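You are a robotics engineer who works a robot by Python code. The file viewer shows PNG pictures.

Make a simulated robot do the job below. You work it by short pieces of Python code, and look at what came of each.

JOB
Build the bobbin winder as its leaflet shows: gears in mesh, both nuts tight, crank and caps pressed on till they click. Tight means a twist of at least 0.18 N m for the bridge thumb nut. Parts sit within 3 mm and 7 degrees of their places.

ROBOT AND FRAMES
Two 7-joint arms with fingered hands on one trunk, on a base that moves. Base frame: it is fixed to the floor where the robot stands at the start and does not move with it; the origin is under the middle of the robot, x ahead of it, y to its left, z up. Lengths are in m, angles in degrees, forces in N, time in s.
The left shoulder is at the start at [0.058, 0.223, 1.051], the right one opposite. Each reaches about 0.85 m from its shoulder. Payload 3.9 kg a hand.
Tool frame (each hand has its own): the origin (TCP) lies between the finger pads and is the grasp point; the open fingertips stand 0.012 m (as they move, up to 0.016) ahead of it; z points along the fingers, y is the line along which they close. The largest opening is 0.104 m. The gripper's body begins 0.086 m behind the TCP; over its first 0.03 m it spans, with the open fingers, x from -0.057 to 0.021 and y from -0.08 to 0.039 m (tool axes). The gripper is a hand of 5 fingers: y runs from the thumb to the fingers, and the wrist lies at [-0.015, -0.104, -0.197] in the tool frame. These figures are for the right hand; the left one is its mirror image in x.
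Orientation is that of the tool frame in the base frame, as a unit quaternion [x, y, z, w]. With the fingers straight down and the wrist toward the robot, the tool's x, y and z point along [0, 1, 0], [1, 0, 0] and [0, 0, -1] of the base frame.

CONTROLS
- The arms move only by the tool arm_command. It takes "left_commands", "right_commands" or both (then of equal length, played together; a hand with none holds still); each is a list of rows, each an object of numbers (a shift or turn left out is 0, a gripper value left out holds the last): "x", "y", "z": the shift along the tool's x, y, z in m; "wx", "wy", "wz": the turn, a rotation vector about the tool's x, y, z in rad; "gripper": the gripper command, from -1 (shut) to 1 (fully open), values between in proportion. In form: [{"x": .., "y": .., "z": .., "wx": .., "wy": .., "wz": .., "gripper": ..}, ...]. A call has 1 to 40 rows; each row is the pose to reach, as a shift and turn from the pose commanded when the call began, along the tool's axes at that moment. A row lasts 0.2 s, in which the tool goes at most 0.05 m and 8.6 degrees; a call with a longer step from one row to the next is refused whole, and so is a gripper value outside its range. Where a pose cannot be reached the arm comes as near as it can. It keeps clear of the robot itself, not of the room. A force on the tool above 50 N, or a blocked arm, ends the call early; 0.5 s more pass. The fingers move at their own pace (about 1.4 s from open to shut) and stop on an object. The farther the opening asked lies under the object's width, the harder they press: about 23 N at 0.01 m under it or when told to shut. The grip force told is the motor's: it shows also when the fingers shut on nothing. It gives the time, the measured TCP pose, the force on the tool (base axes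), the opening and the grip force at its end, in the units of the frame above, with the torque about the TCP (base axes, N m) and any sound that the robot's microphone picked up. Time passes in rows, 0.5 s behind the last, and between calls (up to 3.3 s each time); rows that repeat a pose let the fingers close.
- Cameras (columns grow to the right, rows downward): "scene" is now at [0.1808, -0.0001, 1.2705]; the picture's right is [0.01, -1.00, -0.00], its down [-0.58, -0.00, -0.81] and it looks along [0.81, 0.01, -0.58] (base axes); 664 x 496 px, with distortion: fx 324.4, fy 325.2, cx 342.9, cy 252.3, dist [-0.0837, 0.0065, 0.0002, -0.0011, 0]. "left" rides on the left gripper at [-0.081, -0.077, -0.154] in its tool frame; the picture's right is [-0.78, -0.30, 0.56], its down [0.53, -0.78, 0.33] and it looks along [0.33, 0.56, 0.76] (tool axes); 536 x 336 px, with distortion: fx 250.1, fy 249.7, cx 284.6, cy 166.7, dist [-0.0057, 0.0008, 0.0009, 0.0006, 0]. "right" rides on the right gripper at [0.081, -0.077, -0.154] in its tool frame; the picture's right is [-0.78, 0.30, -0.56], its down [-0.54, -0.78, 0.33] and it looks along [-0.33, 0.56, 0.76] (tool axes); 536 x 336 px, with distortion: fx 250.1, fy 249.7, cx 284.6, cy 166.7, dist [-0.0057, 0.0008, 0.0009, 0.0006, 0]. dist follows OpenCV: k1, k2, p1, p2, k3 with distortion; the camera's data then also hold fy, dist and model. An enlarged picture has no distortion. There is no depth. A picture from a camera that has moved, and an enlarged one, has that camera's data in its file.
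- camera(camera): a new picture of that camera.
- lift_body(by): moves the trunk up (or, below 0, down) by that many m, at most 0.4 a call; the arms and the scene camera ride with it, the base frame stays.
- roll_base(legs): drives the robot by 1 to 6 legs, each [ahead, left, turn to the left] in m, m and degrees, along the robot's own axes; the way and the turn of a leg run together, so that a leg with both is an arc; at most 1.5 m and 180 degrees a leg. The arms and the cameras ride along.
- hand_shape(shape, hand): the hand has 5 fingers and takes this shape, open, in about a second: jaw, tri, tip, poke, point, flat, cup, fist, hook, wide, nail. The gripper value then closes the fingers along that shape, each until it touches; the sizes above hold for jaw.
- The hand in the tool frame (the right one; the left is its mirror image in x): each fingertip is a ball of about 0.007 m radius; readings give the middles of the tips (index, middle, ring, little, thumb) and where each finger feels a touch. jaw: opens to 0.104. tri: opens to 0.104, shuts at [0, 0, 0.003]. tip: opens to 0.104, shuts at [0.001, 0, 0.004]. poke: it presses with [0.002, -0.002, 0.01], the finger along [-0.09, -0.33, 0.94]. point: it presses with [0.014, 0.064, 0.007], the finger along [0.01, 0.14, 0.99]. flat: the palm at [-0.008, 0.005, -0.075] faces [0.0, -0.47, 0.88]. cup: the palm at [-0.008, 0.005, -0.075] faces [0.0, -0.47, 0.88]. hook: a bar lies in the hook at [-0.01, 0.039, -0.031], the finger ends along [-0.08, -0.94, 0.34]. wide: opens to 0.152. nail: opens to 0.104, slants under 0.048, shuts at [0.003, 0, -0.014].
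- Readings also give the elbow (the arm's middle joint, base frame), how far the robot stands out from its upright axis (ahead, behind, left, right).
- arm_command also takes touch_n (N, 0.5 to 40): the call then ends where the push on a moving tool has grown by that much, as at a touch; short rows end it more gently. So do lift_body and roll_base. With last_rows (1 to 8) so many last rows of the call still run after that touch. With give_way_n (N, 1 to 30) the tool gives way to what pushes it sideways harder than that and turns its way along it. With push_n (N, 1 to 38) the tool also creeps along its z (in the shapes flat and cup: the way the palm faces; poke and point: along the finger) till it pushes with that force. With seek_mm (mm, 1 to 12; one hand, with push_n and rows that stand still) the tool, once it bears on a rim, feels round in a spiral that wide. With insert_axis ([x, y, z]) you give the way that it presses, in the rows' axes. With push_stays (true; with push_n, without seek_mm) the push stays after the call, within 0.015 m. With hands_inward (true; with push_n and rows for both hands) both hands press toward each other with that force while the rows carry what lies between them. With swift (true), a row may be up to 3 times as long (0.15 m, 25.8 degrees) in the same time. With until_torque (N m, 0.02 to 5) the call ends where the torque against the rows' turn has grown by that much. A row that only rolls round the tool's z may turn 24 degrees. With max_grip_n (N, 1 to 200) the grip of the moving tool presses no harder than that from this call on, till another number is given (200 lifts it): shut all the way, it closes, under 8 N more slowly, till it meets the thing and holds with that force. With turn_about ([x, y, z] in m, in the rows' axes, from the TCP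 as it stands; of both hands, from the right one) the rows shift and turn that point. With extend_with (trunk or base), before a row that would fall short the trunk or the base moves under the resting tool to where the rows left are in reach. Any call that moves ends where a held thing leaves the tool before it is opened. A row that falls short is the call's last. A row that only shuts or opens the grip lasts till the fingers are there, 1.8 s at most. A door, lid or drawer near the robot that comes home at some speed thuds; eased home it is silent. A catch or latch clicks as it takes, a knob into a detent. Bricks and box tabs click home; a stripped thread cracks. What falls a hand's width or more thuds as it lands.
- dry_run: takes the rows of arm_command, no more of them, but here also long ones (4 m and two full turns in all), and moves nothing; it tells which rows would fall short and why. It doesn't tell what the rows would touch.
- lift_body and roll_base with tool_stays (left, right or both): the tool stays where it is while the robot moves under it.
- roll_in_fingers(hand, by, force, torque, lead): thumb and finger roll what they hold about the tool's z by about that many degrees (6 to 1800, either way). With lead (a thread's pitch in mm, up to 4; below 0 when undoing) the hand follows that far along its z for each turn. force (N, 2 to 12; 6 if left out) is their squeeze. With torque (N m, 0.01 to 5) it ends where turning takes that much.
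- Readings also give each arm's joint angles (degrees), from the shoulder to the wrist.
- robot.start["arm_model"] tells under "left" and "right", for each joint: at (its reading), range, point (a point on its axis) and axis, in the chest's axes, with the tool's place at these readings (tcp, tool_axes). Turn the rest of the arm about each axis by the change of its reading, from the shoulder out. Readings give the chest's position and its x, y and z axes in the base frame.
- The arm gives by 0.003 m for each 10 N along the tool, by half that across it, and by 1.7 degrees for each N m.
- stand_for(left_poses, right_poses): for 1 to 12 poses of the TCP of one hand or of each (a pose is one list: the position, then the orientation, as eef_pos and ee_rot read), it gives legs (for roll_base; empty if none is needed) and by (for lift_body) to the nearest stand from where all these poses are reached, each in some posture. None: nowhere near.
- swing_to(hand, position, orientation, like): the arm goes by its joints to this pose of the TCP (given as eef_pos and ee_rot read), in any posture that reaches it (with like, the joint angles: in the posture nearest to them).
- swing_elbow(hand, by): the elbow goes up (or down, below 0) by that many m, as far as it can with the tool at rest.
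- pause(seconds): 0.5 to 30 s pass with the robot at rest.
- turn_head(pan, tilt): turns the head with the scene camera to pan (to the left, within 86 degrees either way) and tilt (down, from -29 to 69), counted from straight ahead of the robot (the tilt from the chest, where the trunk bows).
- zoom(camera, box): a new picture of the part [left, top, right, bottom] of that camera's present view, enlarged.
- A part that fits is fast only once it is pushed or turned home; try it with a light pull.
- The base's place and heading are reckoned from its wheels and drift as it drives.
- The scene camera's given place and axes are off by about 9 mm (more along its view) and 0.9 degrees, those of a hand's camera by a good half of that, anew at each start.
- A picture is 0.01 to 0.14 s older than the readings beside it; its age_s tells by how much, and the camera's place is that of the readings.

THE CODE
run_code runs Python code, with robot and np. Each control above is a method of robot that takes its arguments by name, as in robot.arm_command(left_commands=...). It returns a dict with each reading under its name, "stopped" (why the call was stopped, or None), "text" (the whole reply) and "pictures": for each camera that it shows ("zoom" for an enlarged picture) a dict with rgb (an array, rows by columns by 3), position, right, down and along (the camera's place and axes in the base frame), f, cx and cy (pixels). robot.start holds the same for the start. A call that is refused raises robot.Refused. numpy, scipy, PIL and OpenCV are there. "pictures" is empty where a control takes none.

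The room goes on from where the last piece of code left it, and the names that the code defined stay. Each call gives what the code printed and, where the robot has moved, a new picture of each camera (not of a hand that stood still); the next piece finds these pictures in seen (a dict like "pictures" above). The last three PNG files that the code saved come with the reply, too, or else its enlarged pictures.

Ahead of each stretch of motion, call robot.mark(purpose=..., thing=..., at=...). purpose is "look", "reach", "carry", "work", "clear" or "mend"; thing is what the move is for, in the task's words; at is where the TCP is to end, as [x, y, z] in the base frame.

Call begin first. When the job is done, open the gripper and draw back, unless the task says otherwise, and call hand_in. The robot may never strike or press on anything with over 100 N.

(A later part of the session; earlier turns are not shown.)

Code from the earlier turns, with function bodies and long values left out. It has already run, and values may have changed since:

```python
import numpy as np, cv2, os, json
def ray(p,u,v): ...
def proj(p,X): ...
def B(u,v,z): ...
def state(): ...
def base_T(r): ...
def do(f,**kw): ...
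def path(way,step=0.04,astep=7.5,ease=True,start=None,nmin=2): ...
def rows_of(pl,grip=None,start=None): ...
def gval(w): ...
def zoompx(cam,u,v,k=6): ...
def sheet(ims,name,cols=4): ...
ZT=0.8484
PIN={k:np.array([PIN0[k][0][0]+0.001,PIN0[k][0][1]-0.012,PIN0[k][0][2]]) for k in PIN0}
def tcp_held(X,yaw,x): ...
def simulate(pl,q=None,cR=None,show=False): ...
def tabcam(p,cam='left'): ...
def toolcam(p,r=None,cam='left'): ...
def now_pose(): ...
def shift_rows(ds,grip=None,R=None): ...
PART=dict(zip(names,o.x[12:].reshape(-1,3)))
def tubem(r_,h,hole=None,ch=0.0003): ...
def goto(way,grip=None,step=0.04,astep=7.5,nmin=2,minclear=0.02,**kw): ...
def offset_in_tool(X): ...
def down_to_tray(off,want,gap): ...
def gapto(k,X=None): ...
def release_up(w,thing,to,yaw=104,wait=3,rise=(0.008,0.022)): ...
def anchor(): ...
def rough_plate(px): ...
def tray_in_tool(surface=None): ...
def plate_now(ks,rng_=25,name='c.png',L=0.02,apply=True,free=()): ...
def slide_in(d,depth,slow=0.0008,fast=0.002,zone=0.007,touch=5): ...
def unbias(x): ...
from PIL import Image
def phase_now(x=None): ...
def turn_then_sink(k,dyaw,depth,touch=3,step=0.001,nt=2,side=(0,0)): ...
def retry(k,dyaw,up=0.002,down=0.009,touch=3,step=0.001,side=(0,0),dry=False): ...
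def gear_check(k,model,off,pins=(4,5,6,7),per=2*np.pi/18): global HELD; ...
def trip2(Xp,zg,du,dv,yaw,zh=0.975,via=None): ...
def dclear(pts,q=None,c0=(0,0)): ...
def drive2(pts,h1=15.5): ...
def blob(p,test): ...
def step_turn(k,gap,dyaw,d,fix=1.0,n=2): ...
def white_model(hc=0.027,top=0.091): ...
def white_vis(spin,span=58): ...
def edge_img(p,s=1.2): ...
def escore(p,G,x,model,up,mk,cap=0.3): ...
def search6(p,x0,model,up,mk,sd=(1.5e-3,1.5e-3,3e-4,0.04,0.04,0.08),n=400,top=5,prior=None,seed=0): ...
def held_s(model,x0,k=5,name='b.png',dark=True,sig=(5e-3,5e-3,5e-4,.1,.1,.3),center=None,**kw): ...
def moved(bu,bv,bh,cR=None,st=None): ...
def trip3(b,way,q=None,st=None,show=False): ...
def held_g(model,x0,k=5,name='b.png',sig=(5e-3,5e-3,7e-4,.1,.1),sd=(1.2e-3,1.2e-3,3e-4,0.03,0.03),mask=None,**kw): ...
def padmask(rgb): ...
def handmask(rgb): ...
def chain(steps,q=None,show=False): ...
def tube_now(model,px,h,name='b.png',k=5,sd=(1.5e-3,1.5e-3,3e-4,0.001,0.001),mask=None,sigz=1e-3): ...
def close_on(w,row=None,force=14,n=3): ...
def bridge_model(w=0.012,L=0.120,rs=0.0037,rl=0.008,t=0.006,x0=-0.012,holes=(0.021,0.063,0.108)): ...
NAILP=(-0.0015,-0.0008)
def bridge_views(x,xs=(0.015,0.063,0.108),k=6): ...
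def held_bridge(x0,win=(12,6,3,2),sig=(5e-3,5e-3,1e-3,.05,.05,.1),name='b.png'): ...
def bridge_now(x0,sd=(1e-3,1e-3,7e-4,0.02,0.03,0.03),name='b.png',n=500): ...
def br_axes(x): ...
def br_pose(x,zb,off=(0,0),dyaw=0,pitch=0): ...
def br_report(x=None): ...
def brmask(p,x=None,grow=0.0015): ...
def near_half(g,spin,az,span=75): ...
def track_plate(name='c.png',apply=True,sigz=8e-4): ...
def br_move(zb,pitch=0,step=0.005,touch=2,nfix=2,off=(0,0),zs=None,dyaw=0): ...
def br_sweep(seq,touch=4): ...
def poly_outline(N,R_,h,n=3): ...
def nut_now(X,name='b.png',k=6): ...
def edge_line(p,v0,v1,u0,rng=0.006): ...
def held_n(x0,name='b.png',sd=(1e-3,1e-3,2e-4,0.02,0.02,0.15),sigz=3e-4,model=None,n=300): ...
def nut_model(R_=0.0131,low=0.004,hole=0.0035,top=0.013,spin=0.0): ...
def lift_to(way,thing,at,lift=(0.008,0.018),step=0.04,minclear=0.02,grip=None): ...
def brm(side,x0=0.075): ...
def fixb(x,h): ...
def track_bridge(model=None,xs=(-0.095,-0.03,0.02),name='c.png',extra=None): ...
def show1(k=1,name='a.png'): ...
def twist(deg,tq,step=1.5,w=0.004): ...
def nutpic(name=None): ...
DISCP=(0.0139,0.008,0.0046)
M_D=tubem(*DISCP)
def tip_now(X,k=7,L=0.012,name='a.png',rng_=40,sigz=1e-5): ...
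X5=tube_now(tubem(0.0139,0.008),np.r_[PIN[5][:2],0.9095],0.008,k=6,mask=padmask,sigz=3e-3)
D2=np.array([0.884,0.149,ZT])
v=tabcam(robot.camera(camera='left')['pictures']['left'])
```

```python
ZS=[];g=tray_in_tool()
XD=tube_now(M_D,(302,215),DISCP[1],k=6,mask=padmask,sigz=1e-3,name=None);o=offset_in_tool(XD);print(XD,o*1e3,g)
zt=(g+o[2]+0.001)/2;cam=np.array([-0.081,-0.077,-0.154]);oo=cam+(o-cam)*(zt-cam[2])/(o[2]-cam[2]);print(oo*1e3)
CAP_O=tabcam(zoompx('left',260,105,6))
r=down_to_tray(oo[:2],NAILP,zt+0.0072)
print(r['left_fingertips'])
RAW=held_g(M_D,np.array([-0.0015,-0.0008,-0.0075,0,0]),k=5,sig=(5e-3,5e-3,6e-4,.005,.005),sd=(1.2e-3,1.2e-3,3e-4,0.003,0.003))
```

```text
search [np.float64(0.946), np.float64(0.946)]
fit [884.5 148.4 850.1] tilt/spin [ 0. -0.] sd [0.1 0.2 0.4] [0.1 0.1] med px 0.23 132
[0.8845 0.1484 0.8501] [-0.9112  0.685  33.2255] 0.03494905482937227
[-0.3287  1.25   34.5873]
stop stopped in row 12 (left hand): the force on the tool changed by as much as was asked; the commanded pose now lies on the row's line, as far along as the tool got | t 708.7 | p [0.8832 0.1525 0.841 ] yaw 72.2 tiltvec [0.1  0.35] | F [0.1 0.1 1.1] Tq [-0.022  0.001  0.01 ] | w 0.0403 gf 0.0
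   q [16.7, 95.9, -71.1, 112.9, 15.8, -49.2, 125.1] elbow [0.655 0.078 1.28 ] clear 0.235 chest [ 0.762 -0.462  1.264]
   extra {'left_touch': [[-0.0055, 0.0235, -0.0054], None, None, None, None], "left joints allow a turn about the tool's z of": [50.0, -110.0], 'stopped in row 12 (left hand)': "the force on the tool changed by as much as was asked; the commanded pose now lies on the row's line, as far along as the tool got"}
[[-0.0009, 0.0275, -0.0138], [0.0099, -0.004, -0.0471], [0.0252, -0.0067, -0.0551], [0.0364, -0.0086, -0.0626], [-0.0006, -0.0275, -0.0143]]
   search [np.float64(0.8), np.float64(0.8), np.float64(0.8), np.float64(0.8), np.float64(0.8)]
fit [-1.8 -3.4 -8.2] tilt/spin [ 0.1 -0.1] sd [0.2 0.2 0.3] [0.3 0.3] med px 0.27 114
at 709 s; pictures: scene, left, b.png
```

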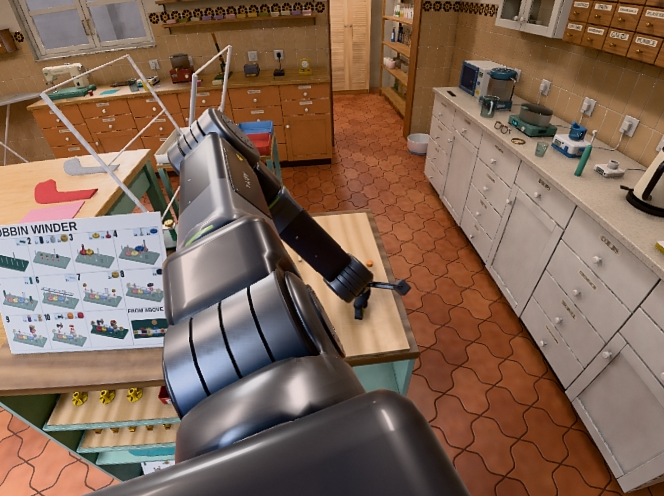

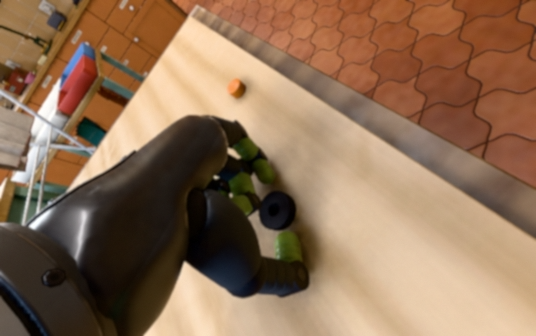

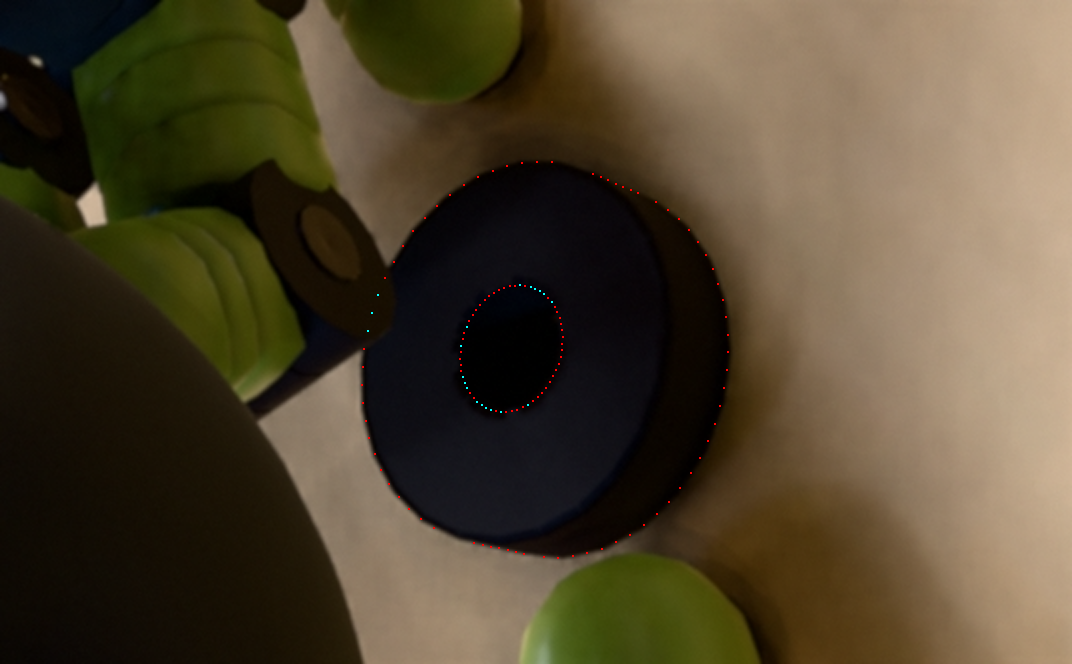

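```python
r=do('arm_command',left_commands=[dict(y=-0.0022,gripper=-1.0)]+[dict(y=-0.0022,gripper=-1.0)]*3,max_grip_n=5,push_n=3)
print(r['left_fingertips'])
t=r['left_touch'];assert t[0] and t[4]
robot.mark(purpose='carry',thing='second black disc',at=list(B(PIN[7][0],PIN[7][1],0.89)))
r=do('arm_command',left_commands=shift_rows([(0,0,0.006),(0,0,0.014),(0,0,0.022)]))
print(r['left_fingertips'])
RAW=held_g(M_D,np.array([-0.0022,-0.0018,-0.0084,0.04,0]),k=5,sig=(5e-3,5e-3,8e-4,.1,.1),sd=(1.2e-3,1.2e-3,5e-4,0.04,0.04),n=400)
```

```text
stop None | t 710.0 | p [0.8817 0.1498 0.8408] yaw 72.2 tiltvec [0.1  0.35] | F [-0.9 -0.9  2.8] Tq [ 0.027  0.012 -0.05 ] | w 0.023 gf 5.0
   q [16.5, 95.9, -71.3, 113.3, 15.3, -49.5, 125.7] elbow [0.657 0.078 1.28 ] clear 0.235 chest [ 0.762 -0.462  1.264]
   extra {'left_mean force': [0.35, 0.04, 2.36], 'left_touch': [[-0.0012, 0.0129, -0.0086], None, None, None, [-0.0009, -0.0152, -0.0112]], 'right_mean force': [-0.2, -0.06, -0.19], "left joints allow a turn about the tool's z of": [50.0, -110.0]}
[[-0.0029, 0.0171, -0.014], [0.0087, -0.0048, -0.0506], [0.025, -0.0069, -0.0574], [0.0367, -0.0078, -0.065], [-0.003, -0.0207, -0.0144]]
stop None | t 711.3 | p [0.8822 0.1505 0.8622] yaw 72.2 tiltvec [0.22 0.24] | F [ 0.1  0.7 -0.3] Tq [-0.037 -0.016  0.03 ] | w 0.0232 gf 3.2
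   q [17.1, 99.0, -70.3, 115.9, 17.8, -49.4, 124.1] elbow [0.651 0.079 1.297] clear 0.243 chest [ 0.763 -0.461  1.264]
   extra {'left_touch': [[0.0005, 0.0119, -0.0104], None, None, None, [-0.0008, -0.0152, -0.0127]], "left joints allow a turn about the tool's z of": [50.0, -110.0]}
[[-0.0016, 0.0179, -0.0132], [0.0098, -0.0041, -0.0543], [0.025, -0.0048, -0.0621], [0.0363, -0.0069, -0.0665], [-0.0024, -0.0212, -0.0149]]
   search [np.float64(0.692), np.float64(0.683), np.float64(0.677), np.float64(0.676), np.float64(0.673)]
fit [-1.6 -2.8 -8.8] tilt/spin [3.1 0. ] sd [0.3 0.3 0.4] [0.8 0.7] med px 0.3 98
at 711 s; pictures: scene, left, b.png
```

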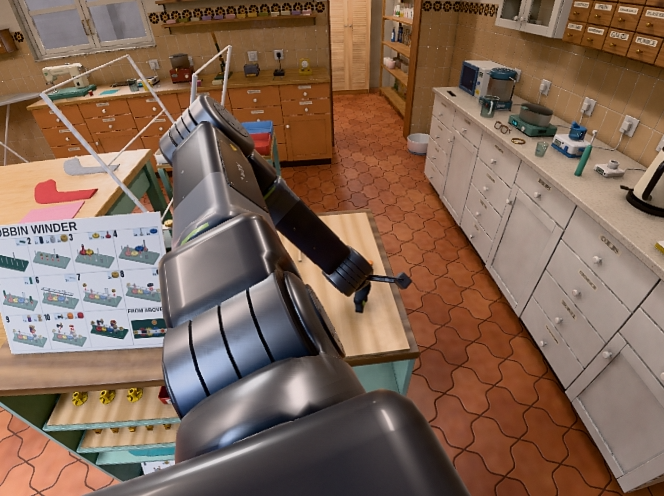

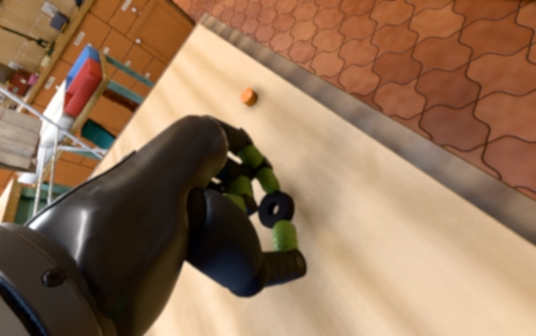

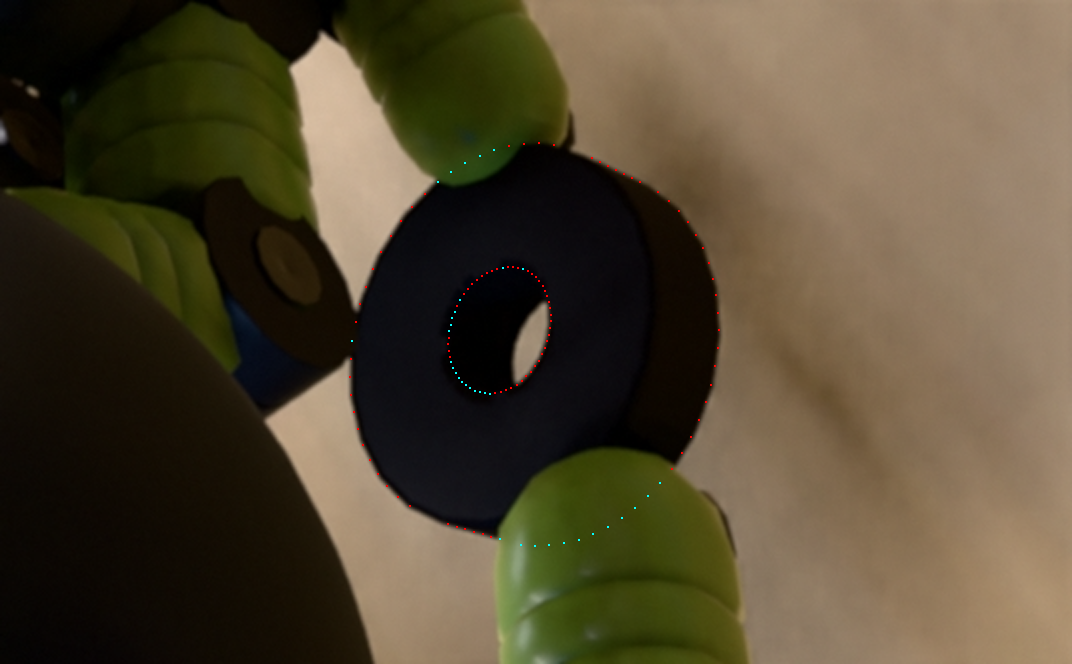

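```python
HELD=fixb(RAW,0.008)
bu,bv,_=base_T(state())
r=goto([(np.array([0.86,0.18,0.915]),76),(np.array([bu-0.097,bv+0.822,0.99]),99)],step=0.04)
print(r['left_touch'])
r=drive2([(0.62,-0.325),(0.352,-0.322)])
pc=robot.camera(camera='left')['pictures']['left']
Image.fromarray(pc['rgb']).resize((1072,672),Image.LANCZOS).save('a.png')
v=tabcam(pc)
for k in PIN: print(k, proj(v,PIN[k]).round(1))
```

```text
plan: rows 11 q [ -2. 119. -73.  81.  94. -11.  79.] clear 0.181 max dq 16.5
stop None | t 714.0 | p [0.6927 0.3701 0.9892] yaw 98.4 tiltvec [-0.08 -0.14] | F [-0.8  1.  -0.1] Tq [ 0.021 -0.023 -0.01 ] | w 0.0232 gf 2.8
   q [1.8, 117.8, -73.8, 79.7, 95.6, -13.4, 74.9] elbow [0.664 0.055 1.402] clear 0.181 chest [ 0.761 -0.461  1.264]
   extra {'left_touch': [[0.0012, 0.0118, -0.0098], None, None, None, [-0.0006, -0.0151, -0.0124]], "left joints allow a turn about the tool's z of": [10.0, -90.0]}
[[0.0012, 0.0118, -0.0098], None, None, None, [-0.0006, -0.0151, -0.0124]]
stop None | t 717.8 | p [0.2518 0.4977 0.9888] yaw 99.0 tiltvec [ 0.1  -0.33] | F [-0.8  0.3 -0.8] Tq [-0.015 -0.04  -0.02 ] | w 0.0232 gf 2.7
   q [1.6, 118.0, -73.9, 79.9, 95.5, -13.3, 75.7] elbow [0.225 0.177 1.399] clear 0.125 chest [ 0.323 -0.333  1.264]
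   extra {'left_touch': [[0.0017, 0.012, -0.0105], None, None, None, [0.0007, -0.0154, -0.0126]]}
   base [ 0.3555 -0.3283 15.6725] min clear 0.126
1 [[234.7 293.9]]
2 [[280.5 279.6]]
3 [[304. 266.]]
4 [[340.1 250.3]]
5 [[385.5 234.4]]
6 [[430.2 207.7]]
7 [[314.8 194.7]]
at 718 s; pictures: scene, right, left, a.png
```

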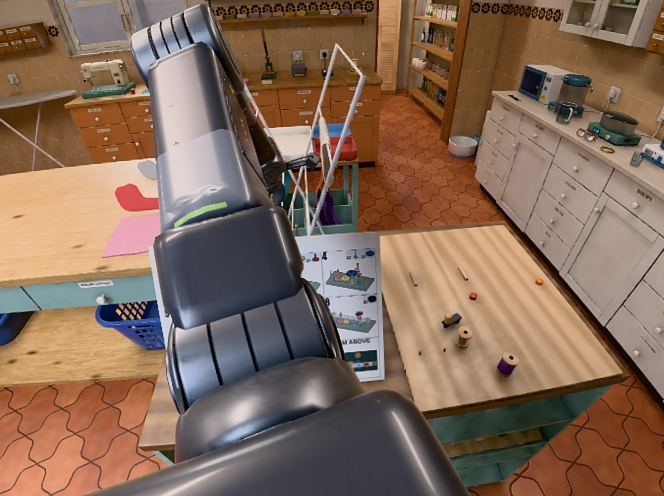

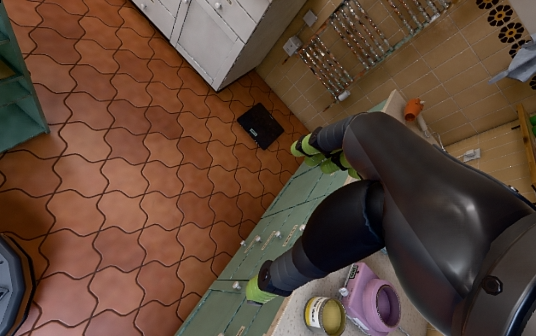

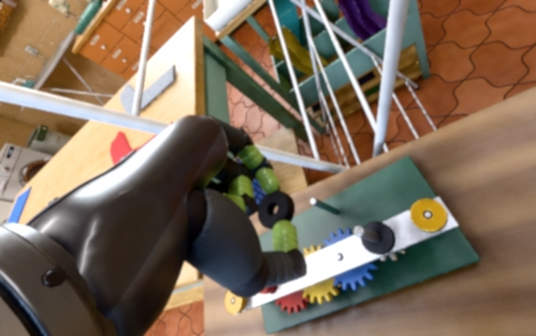

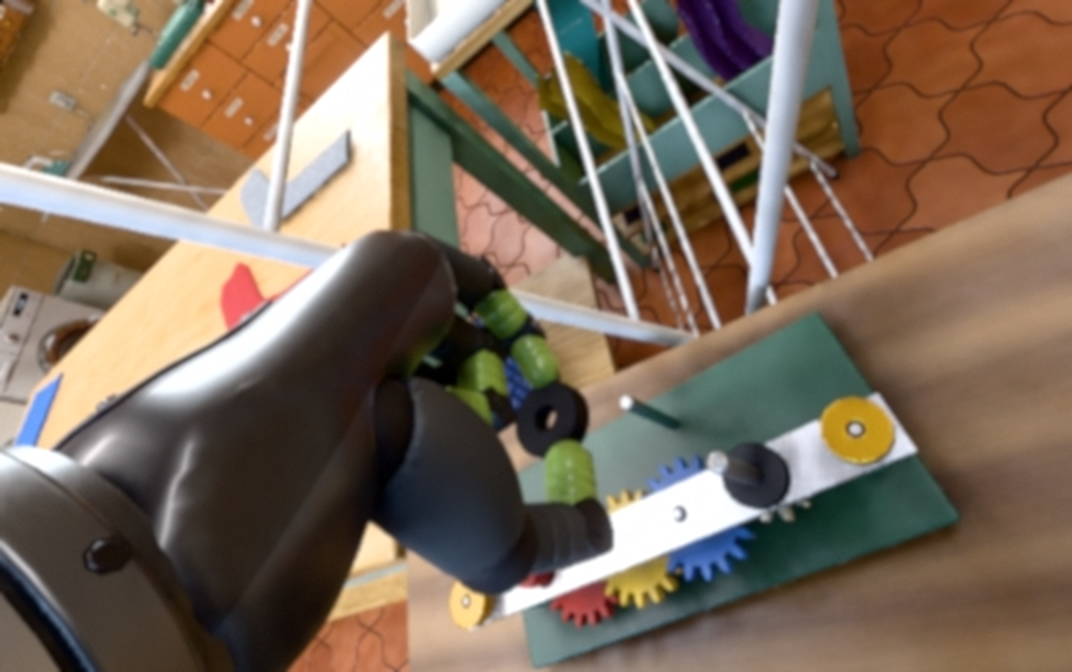

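```python
rough_plate({6:(427.5,214.5),1:(233,300.5),7:(313,201)})
x=plate_now([1,4,6,7],L=0.001,rng_=15)
anchor()
RAW=held_g(M_D,RAW,k=5,sig=(5e-3,5e-3,6e-4,.1,.1),sd=(1.0e-3,1.0e-3,3e-4,0.02,0.02));HELD=fixb(RAW,0.008)
d=gapto(7)
VH=tabcam(robot.camera(camera='left')['pictures']['left']);VS=tabcam(robot.camera(camera='scene')['pictures']['scene'])
z1=robot.zoom(camera='scene',box=[230,30,450,250])['pictures']['zoom']['rgb'];sheet([z1],'a.png',1)
```

```text
rough [0.2337 0.4639] 7.108745272780949
   plate [0.2341 0.4639 0.9104] row 7.16 tilt [-0.01  0.08] moved [ 0.4 -0.1  0.5] resid [ 0.1 -0.5  0.7  1.4 -0.2 -0.3 -0.4 -0.1  0.6  0.1 -0.   0.5] 
   reframed: base [ 0.3556 -0.3242 15.3097] tcp [0.2571 0.5024 0.9888]
   search [np.float64(0.768), np.float64(0.768), np.float64(0.768), np.float64(0.758), np.float64(0.738)]
fit [-1.5 -2.9 -8.9] tilt/spin [ 2.5 -1.5] sd [0.3 0.3 0.4] [0.7 0.7] med px 0.24 111
   pin - part (mm) [ -6.57  29.43 -79.04] lean [-0.3  2.4]
at 718 s; pictures: c.png, b.png, a.png
```

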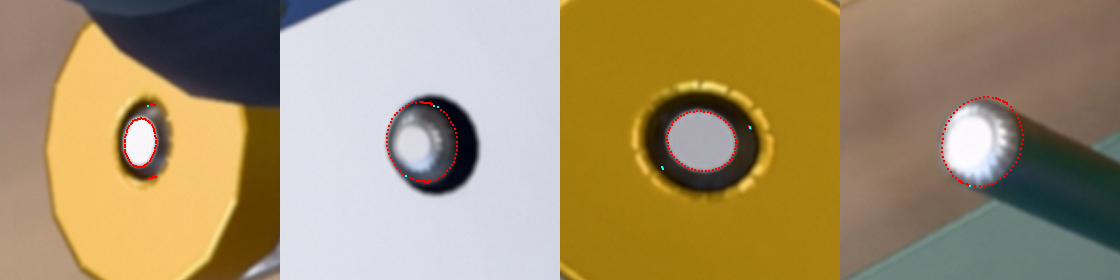

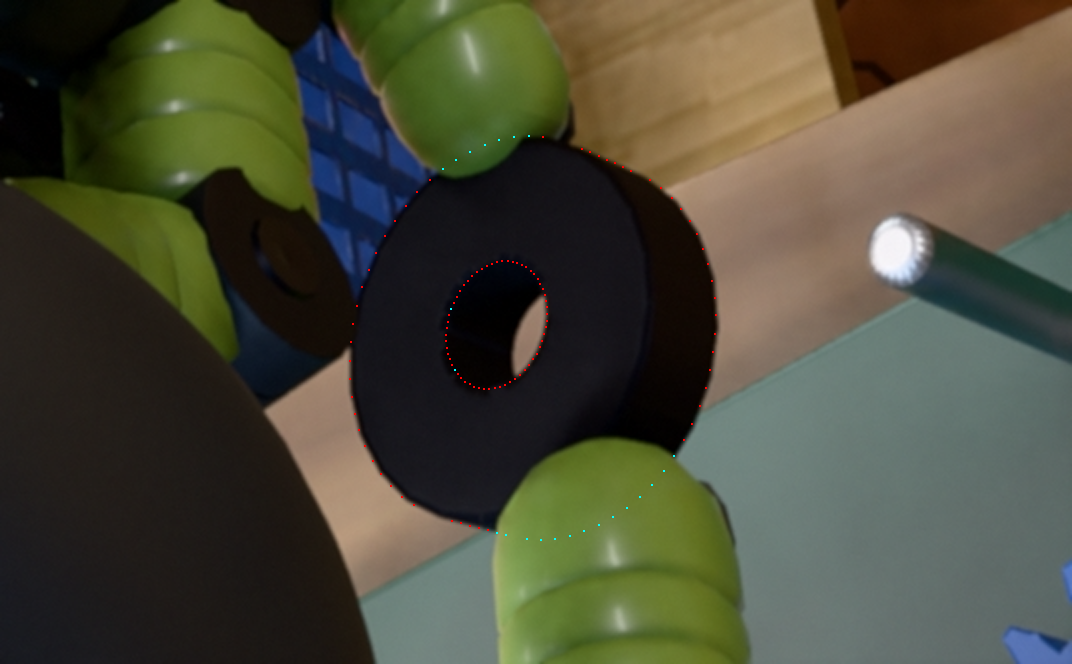

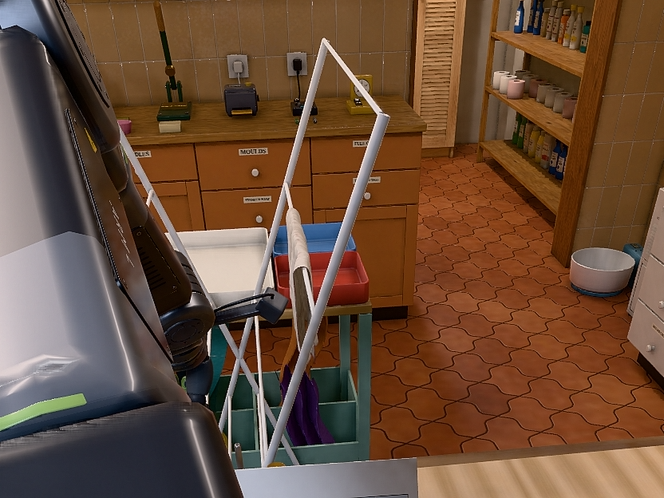

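```python
def plane(p,a,b):
    o,r1=ray(p,*a);_,r2=ray(p,*b);n=np.cross(r1,r2);return o,n/np.linalg.norm(n)
ZS_=tabcam(robot.zoom(camera='scene',box=[230,30,450,250])['pictures']['zoom'])
o,n=plane(ZS_,(382,121),(270,458))
for px in [(400,0),(391,75),(378,150)]:
    oh,rh=ray(VH,*px);t=((o-oh)@n)/(rh@n);print('right tube',(oh+t*rh).round(3))
for vv in (0.61,0.65):
  for px in [(0,91),(80,110),(160,126),(270,152),(340,168)]:
    oh,rh=ray(VH,*px);t=(vv-oh[1])/rh[1];print(vv,'left tube',(oh+t*rh).round(3), 'r if width px..',round(t,3))
```

```text
right tube [0.401 0.644 0.977]
right tube [0.374 0.64  0.9  ]
right tube [0.312 0.662 0.699]
0.61 left tube [0.132 0.61  1.142] r if width px.. 0.28
0.61 left tube [0.147 0.61  1.098] r if width px.. 0.273
0.61 left tube [0.171 0.61  1.042] r if width px.. 0.271
0.61 left tube [0.214 0.61  0.922] r if width px.. 0.315
0.61 left tube [0.259 0.61  0.801] r if width px.. 0.398
0.65 left tube [0.081 0.65  1.14 ] r if width px.. 0.345
0.65 left tube [0.099 0.65  1.087] r if width px.. 0.336
0.65 left tube [0.129 0.65  1.018] r if width px.. 0.334
0.65 left tube [0.182 0.65  0.87 ] r if width px.. 0.388
0.65 left tube [0.238 0.65  0.72 ] r if width px.. 0.49
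at 718 s; pictures: 1980_zoom.png
```

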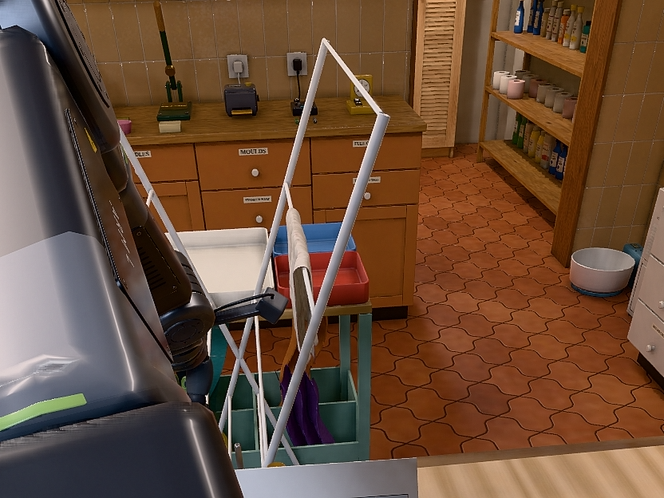

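```python
p_,R_=tcp_held(PIN[7]+[0,0,0.005],99,unbias(HELD))
r=goto([(p_+[0.001,-0.004,0.035],R_),(p_,R_)],step=0.02,nmin=3)
pc=robot.camera(camera='left')['pictures']['left'];v=tabcam(pc)
for k in (1,3,4,6,7): print(k, proj(v,PIN[k]).round(1))
x=plate_now([4,6],L=0.001,rng_=15)
RAW=held_g(M_D,RAW,k=5,sig=(5e-3,5e-3,6e-4,.1,.1),sd=(1.0e-3,1.0e-3,3e-4,0.02,0.02));HELD=fixb(RAW,0.008)
d=gapto(7)
```

```text
plan: rows 7 q [ -4. 105. -70.  68.  78. -12.  92.] clear 0.096 max dq 5.3
stop None | t 719.5 | p [0.2505 0.5325 0.9158] yaw 98.8 tiltvec [-0.5   2.12] | F [ 0.1 -0.1 -0.1] Tq [ 0.029  0.034 -0.02 ] | w 0.0232 gf 3.2
   q [-4.1, 104.5, -69.7, 67.0, 78.3, -11.4, 90.8] elbow [0.23  0.208 1.329] clear 0.095 chest [ 0.324 -0.329  1.264]
   extra {'left_touch': [[0.0011, 0.0119, -0.0101], None, None, None, [0.0003, -0.015, -0.0129]], "left joints allow a turn about the tool's z of": [60.0, -70.0]}
1 [[171.8 351.3]]
3 [[263.  318.7]]
4 [[312.6 299.8]]
6 [[450.9 243.4]]
7 [[281.4 214.5]]
   plate [0.2394 0.4695 0.9098] row 6.76 tilt [0. 0.] moved [ 0.2  0.8 -0.6] resid [-0.   0.   0.  -0.  -0.1 -0.1  0.   0. ] 
   search [np.float64(0.763), np.float64(0.763), np.float64(0.762), np.float64(0.762), np.float64(0.758)]
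fit [-1.6 -3.  -9.1] tilt/spin [ 2.8 -1.6] sd [0.3 0.3 0.4] [0.7 0.7] med px 0.24 113
   pin - part (mm) [-0.68 -0.59 -5.01] lean [0.2 0. ]
at 720 s; pictures: scene, left, c.png, b.png
```

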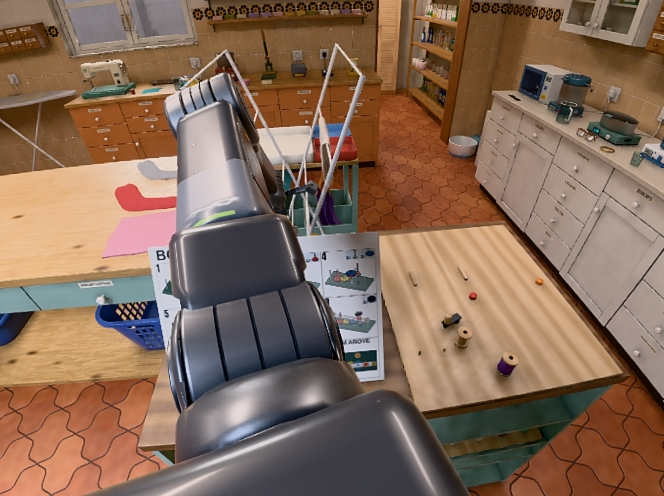

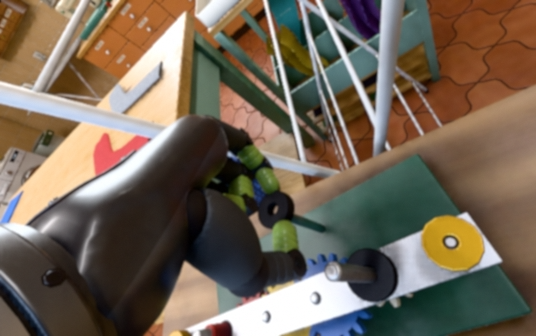

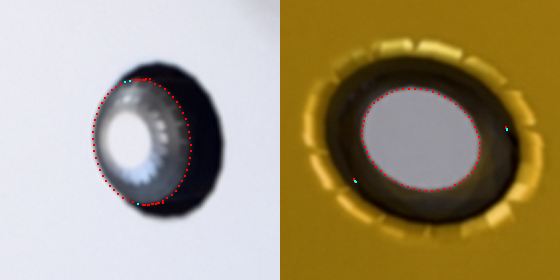

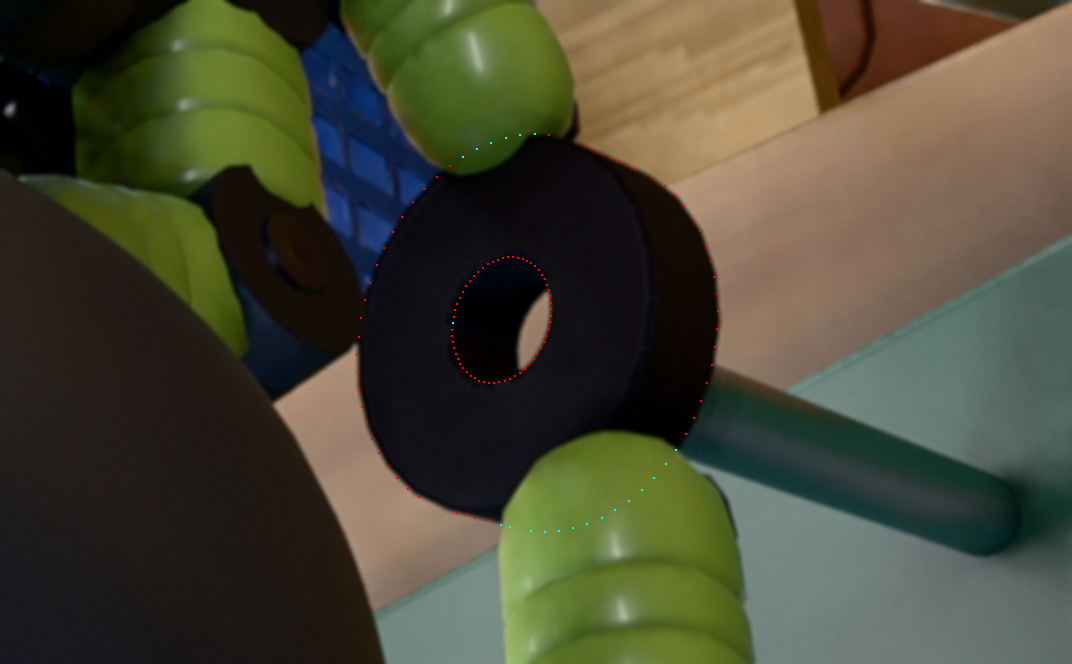

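```python
r=step_turn(7,0.0018,0,d)
x=plate_now([3,4,6],L=0.001,rng_=15,name=None)
RAW=held_g(M_D,RAW,k=5,sig=(5e-3,5e-3,6e-4,.1,.1),sd=(5e-4,5e-4,2e-4,0.01,0.01),name=None);HELD=fixb(RAW,0.008)
d=gapto(7)
assert np.hypot(*d[:2])<0.0018
z0=now_pose()[0][2]
r=slide_in(d*[0.8,0.8,1],0.021,zone=0.004,fast=0.003,touch=2.0)
print('sank',(z0-now_pose()[0][2])*1e3, r['left_fingertips'])
v=toolcam(robot.camera(camera='left')['pictures']['left']);p=zoompx('left',*proj(v,np.array([0,-0.015,-0.02]))[0],3)
Image.fromarray(np.clip(p['rgb']*1.4,0,255).astype(np.uint8)).resize((1072,672),Image.LANCZOS).save('a.png')
```

```text
stop None | t 720.3 | p [0.2519 0.5315 0.913 ] yaw 98.8 tiltvec [0.16 2.31] | F [-0.4 -0.1  0.1] Tq [ 0.018  0.008 -0.05 ] | w 0.0232 gf 2.8
   q [-3.9, 104.1, -70.1, 66.8, 78.4, -10.6, 91.0] elbow [0.23  0.209 1.325] clear 0.094 chest [ 0.324 -0.329  1.264]
   extra {'left_touch': [[0.0014, 0.0119, -0.0093], None, None, None, [-0.0001, -0.0151, -0.0129]], "left joints allow a turn about the tool's z of": [60.0, -70.0]}
   plate [0.2391 0.468  0.9099] row 6.72 tilt [0.   0.02] moved [-0.3 -1.5  0.1] resid [ 0.1 -0.2 -0.1  0.4 -0.  -0.1  0.  -0.1  0.   0.1] 
   search [np.float64(0.744), np.float64(0.744), np.float64(0.744), np.float64(0.744), np.float64(0.738)]
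fit [-1.6 -3.  -9.1] tilt/spin [ 2.6 -1.7] sd [0.3 0.3 0.4] [0.7 0.7] med px 0.29 114
   pin - part (mm) [-0.76 -0.11 -2.15] lean [-0.4  0.1]
stop stopped in row 11 (left hand): the held thing left the tool; the commanded pose is now the measured one | t 723.2 | p [0.2505 0.53   0.8929] yaw 98.7 tiltvec [0.12 2.06] | F [-0.2  0.5 -0.2] Tq [-0.036  0.006 -0.02 ] | w 0.0108 gf 0.1
   q [-3.3, 101.2, -70.1, 65.1, 73.7, -11.1, 94.5] elbow [0.228 0.211 1.31 ] clear 0.082 chest [ 0.324 -0.329  1.264]
   extra {'left_touch': [[-0.0008, 0.0041, -0.0124], None, None, None, None], "left joints allow a turn about the tool's z of": [60.0, -70.0], 'stopped in row 11 (left hand)': 'the held thing left the tool; the commanded pose is now the measured one'}
sank 21.390190633914898 [[-0.0037, 0.0097, -0.0134], [0.0092, -0.0041, -0.048], [0.0246, -0.0074, -0.0566], [0.0359, -0.0077, -0.0619], [-0.0031, -0.0141, -0.015]]
at 724 s; pictures: scene, left, a.png
```

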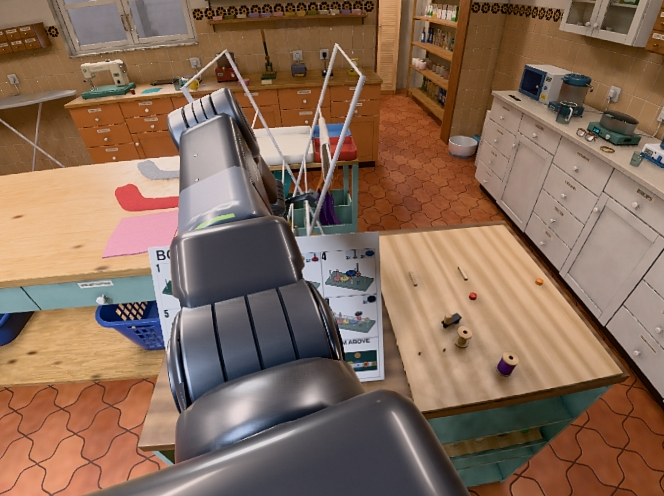

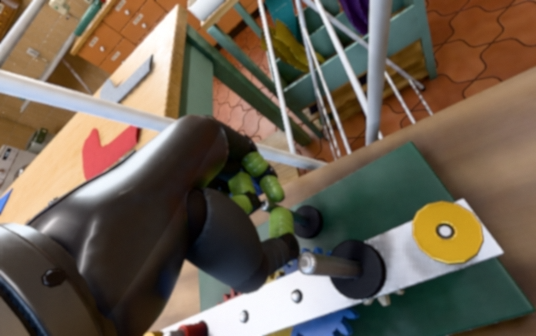

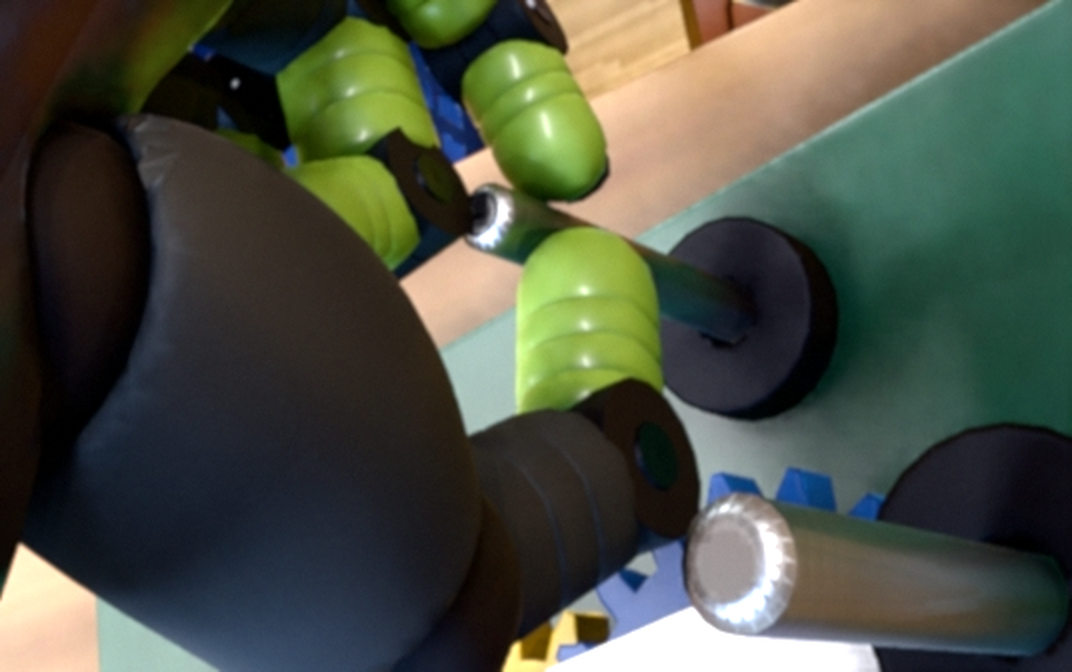

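```python
robot.mark(purpose='clear',thing='second black disc',at=list(B(0.25,0.50,0.997)))
st=now_pose();pl=[st]*2+[(st[0]+[0,0,h],st[1]) for h in (0.008,0.022,0.04)];pl+=path([(np.array([0.247,0.515,0.975]),99),(np.array([0.245,0.475,0.998]),100)],start=pl[-1],step=0.03)
print(simulate(pl))
r=do('arm_command',left_commands=rows_of(pl,gval(0.032),start=st))
x=plate_now([6,7],L=0.001,rng_=15,name=None)
X7=tube_now(tubem(0.0139,0.008),np.r_[PIN[7][:2],0.8554],0.008,k=6,mask=padmask,sigz=3e-3);print(X7,PIN[7])
```

```text
(array([ -1.9974, 123.3994, -76.6054,  88.4428,  76.1828,  -8.8974, 100.053 ]), 0.082, np.float64(13.5))
stop None | t 727.5 | p [0.244  0.4732 0.9966] yaw 99.9 tiltvec [0.19 0.18] | F [ 0.5  0.  -0.5] Tq [-0.018 -0.008  0.02 ] | w 0.0321 gf 0.2
   q [-3.4, 123.3, -76.9, 88.3, 72.6, -7.3, 104.4] elbow [0.244 0.176 1.427] clear 0.11 chest [ 0.324 -0.329  1.264]
   extra {"left joints allow a turn about the tool's z of": [100.0, -110.0]}
   plate [0.2388 0.4703 0.9092] row 6.63 tilt [-0.03 -0.  ] moved [-0.3  2.3 -0.7] resid [ 0.2 -0.  -0.4 -0.  -0.9 -0.2 -0.2 -0. ] 
   search [np.float64(0.913), np.float64(0.913)]
fit [253.3 529.3 856.5] tilt/spin [0. 0.] sd [0.3 0.4 1. ] [0.1 0.1] med px 0.14 69
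[0.2533 0.5293 0.8565] [0.2529 0.5307 0.9191]
at 727 s; pictures: scene, left, b.png
```

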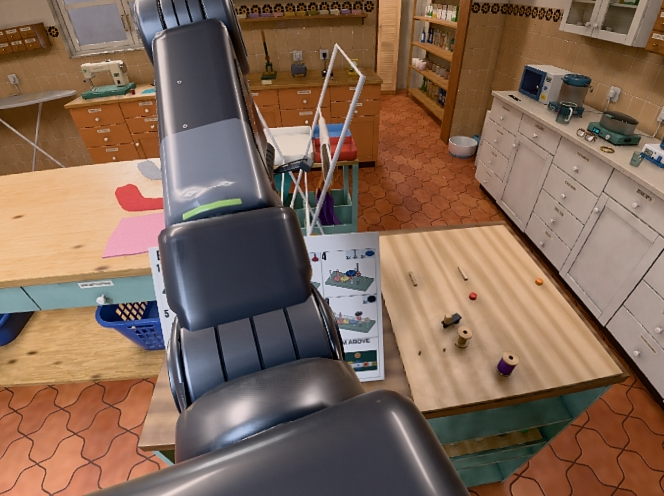

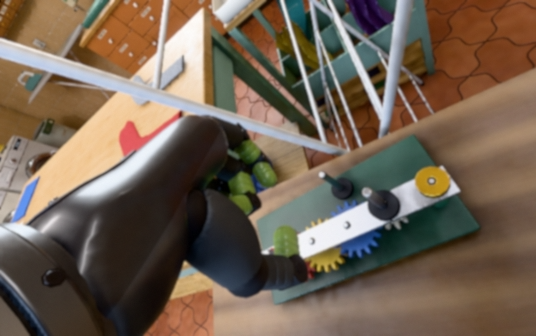

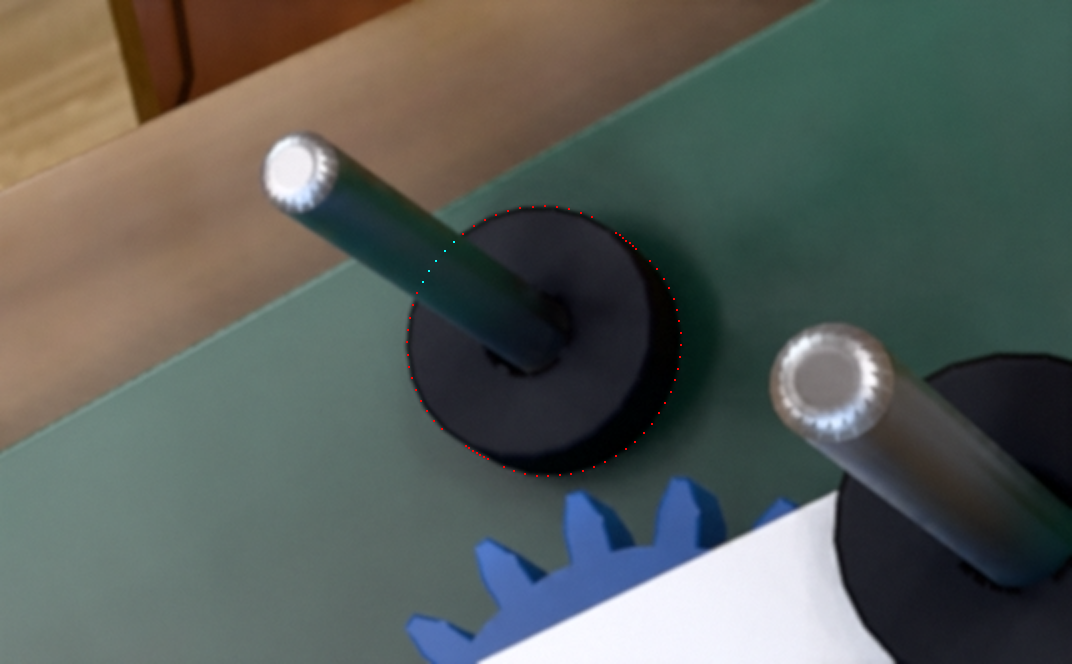

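```python
PP=PART['purple']
for b,yaw in [((0.72,-0.52),82),((0.70,-0.51),80),((0.72,-0.50),70)]:
    print('---',b,yaw)
    chain([('b',(0.64,-0.365,15.5)),('b',(b[0],b[1],15.5)),
       ('a',[(np.r_[PP[:2],0.955],yaw)]),('a',[(np.r_[PP[:2],0.895],yaw)]),('a',[(np.r_[PP[:2],0.93],yaw),(np.array([b[0]-0.097,b[1]+0.805,1.03]),98)]),
       ('b',(0.64,-0.365,15.5)),('b',(0.352,-0.322,15.5)),('a',[(np.r_[PIN[7][:2],0.975],97)]),('a',[(np.r_[PIN[7][:2],0.91],97)])])
print(state()['trunk travel left (down, up)'])
```

```text
--- (0.72, -0.52) 82
  drive [ 0.64  -0.365 15.5  ] tcp [0.526 0.434 0.996] 100 clear 0.082
  drive [ 0.72 -0.52 15.5 ] tcp [0.606 0.279 0.996] 100 clear 0.06
  arm rows 9 q [ 32. 123. -88. 134.  21. -48. 128.] elbow [ 0.51 -0.05  1.4 ] clear 0.082 margin 10 dq 11.5
  arm rows 2 q [ 34. 112. -96. 129.  11. -51. 136.] elbow [ 0.52 -0.02  1.35] clear 0.189 margin 15 dq 5.4
  arm rows 11 q [  7. 125. -75.  88.  92. -16.  77.] elbow [ 0.58 -0.03  1.44] clear 0.093 margin 22 dq 16.3
  drive [ 0.64  -0.365 15.5  ] tcp [0.543 0.44  1.03 ] 98 clear 0.085
  drive [ 0.352 -0.322 15.5  ] tcp [0.255 0.483 1.03 ] 98 clear 0.108
  arm rows 2 q [ 11. 111. -75.  71.  99. -18.  63.] elbow [0.2  0.2  1.36] clear 0.13 margin 36 dq 9.0
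  arm rows 2 q [  5. 103. -74.  66.  89. -14.  75.] elbow [0.21 0.21 1.32] clear 0.094 margin 44 dq 5.6
--- (0.7, -0.51) 80
  drive [ 0.64  -0.365 15.5  ] tcp [0.526 0.434 0.996] 100 clear 0.082
  drive [ 0.7  -0.51 15.5 ] tcp [0.586 0.289 0.996] 100 clear 0.051
  arm rows 9 q [ 31. 121. -84. 136.  22. -51. 128.] elbow [ 0.5  -0.03  1.39] clear 0.064 margin 8 dq 11.6
  arm rows 2 q [ 31. 110. -91. 130.  12. -54. 135.] elbow [0.51 0.   1.34] clear 0.189 margin 14 dq 5.4
  arm rows 12 q [ 10. 125. -76.  88.  90. -17.  77.] elbow [ 0.55 -0.03  1.43] clear 0.076 margin 22 dq 14.3
  drive [ 0.64  -0.365 15.5  ] tcp [0.543 0.44  1.03 ] 98 clear 0.074
  drive [ 0.352 -0.322 15.5  ] tcp [0.255 0.483 1.03 ] 98 clear 0.108
  arm rows 2 q [ 13. 111. -76.  71.  97. -19.  64.] elbow [0.2  0.2  1.36] clear 0.13 margin 36 dq 9.0
  arm rows 2 q [  8. 103. -76.  66.  88. -15.  74.] elbow [0.21 0.21 1.32] clear 0.093 margin 44 dq 5.4
--- (0.72, -0.5) 70
  drive [ 0.64  -0.365 15.5  ] tcp [0.526 0.434 0.996] 100 clear 0.082
  drive [ 0.72 -0.5  15.5 ] tcp [0.606 0.299 0.996] 100 clear 0.065
  arm rows 9 q [ 40. 126. -96. 137.  12. -42. 121.] elbow [ 0.48 -0.04  1.4 ] clear 0.083 margin 7 dq 12.8
  arm rows 2 q [  44.  115. -107.  131.    1.  -46.  128.] elbow [ 0.5  -0.01  1.35] clear 0.186 margin 13 dq 5.7
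  arm rows 12 q [  8. 125. -76.  88.  91. -16.  77.] elbow [ 0.57 -0.01  1.44] clear 0.098 margin 22 dq 15.8
  drive [ 0.64  -0.365 15.5  ] tcp [0.543 0.44  1.03 ] 98 clear 0.091
  drive [ 0.352 -0.322 15.5  ] tcp [0.255 0.483 1.03 ] 98 clear 0.108
  arm rows 2 q [ 12. 111. -76.  71.  98. -18.  64.] elbow [0.2  0.2  1.36] clear 0.13 margin 36 dq 9.0
  arm rows 2 q [  7. 103. -75.  66.  88. -14.  75.] elbow [0.21 0.21 1.32] clear 0.094 margin 44 dq 5.5
[-0.378, 0.013]
at 727 s; pictures: none, as the robot has not moved
```

```python
robot.mark(purpose='reach',thing='purple bobbin',at=list(B(PP[0],PP[1],0.897)))
r=do('hand_shape',shape='tri',hand='left')
r=drive2([(0.64,-0.365),(0.725,-0.515)])
r=goto([(np.array([PP[0]-0.008,PP[1]+0.015,0.975]),84),(np.r_[PP[:2],0.95],82)],grip=gval(0.048))
v=tabcam(robot.camera(camera='left')['pictures']['left']);print(proj(v,PP))
```

```text
stop None | t 728.4 | p [0.2445 0.4733 0.9966] yaw 99.9 tiltvec [0.19 0.18] | F [ 1.  -0.3 -1.1] Tq [-0.005 -0.013  0.02 ] | w 0.0928 gf 0.2
   q [-3.4, 123.3, -76.8, 88.3, 72.4, -7.3, 104.6] elbow [0.244 0.176 1.427] clear 0.11 chest [ 0.324 -0.329  1.264]
stop None | t 732.2 | p [0.6117 0.2785 0.9983] yaw 100.3 tiltvec [0.04 0.25] | F [0.  0.9 0.6] Tq [ 0.017 -0.014 -0.05 ] | w 0.1024 gf 0.1
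   q [-3.4, 123.3, -76.8, 88.3, 72.3, -7.3, 104.6] elbow [ 0.614 -0.02   1.425] clear 0.081 chest [ 0.697 -0.524  1.264]
   base [ 0.7257 -0.5133 15.7097] min clear 0.067
   plan: rows 9 q [ 33. 123. -90. 134.  18. -48. 130.] clear 0.09 max dq 11.8
stop None | t 735.3 | p [0.7088 0.0611 0.9503] yaw 82.0 tiltvec [ 0.13 -0.1 ] | F [ 0.6 -0.5 -0.1] Tq [-0.027 -0.012 -0.02 ] | w 0.0479 gf 0.1
   q [34.3, 123.2, -91.3, 134.0, 18.2, -46.8, 128.9] elbow [ 0.512 -0.048  1.397] clear 0.197 chest [ 0.696 -0.523  1.264]
   extra {"left joints allow a turn about the tool's z of": [360.0, -90.0]}
[[315.609  221.8144]]
at 735 s; pictures: scene, right, left
```

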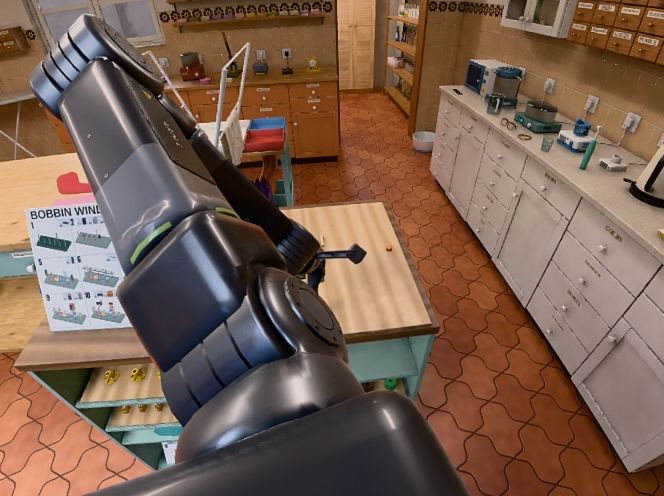

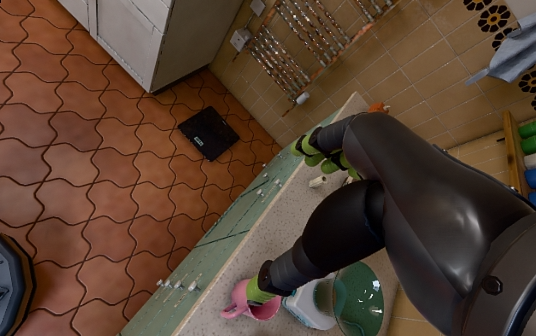

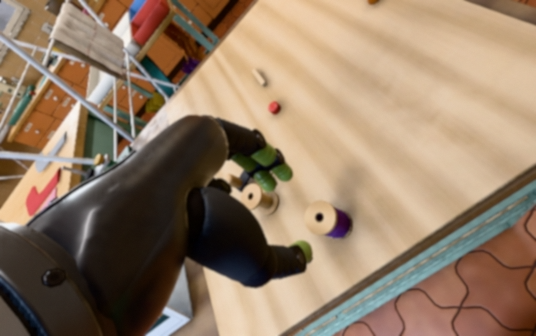

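```python
PB=tabcam(zoompx('left',328,220,6))
Image.fromarray(PB['rgb']).resize((1072,672),Image.LANCZOS).save('a.png')
WB=tabcam(zoompx('left',255,195,6))
Image.fromarray(WB['rgb']).resize((1072,672),Image.LANCZOS).save('b.png')
```

```text
at 735 s; pictures: a.png, b.png
```

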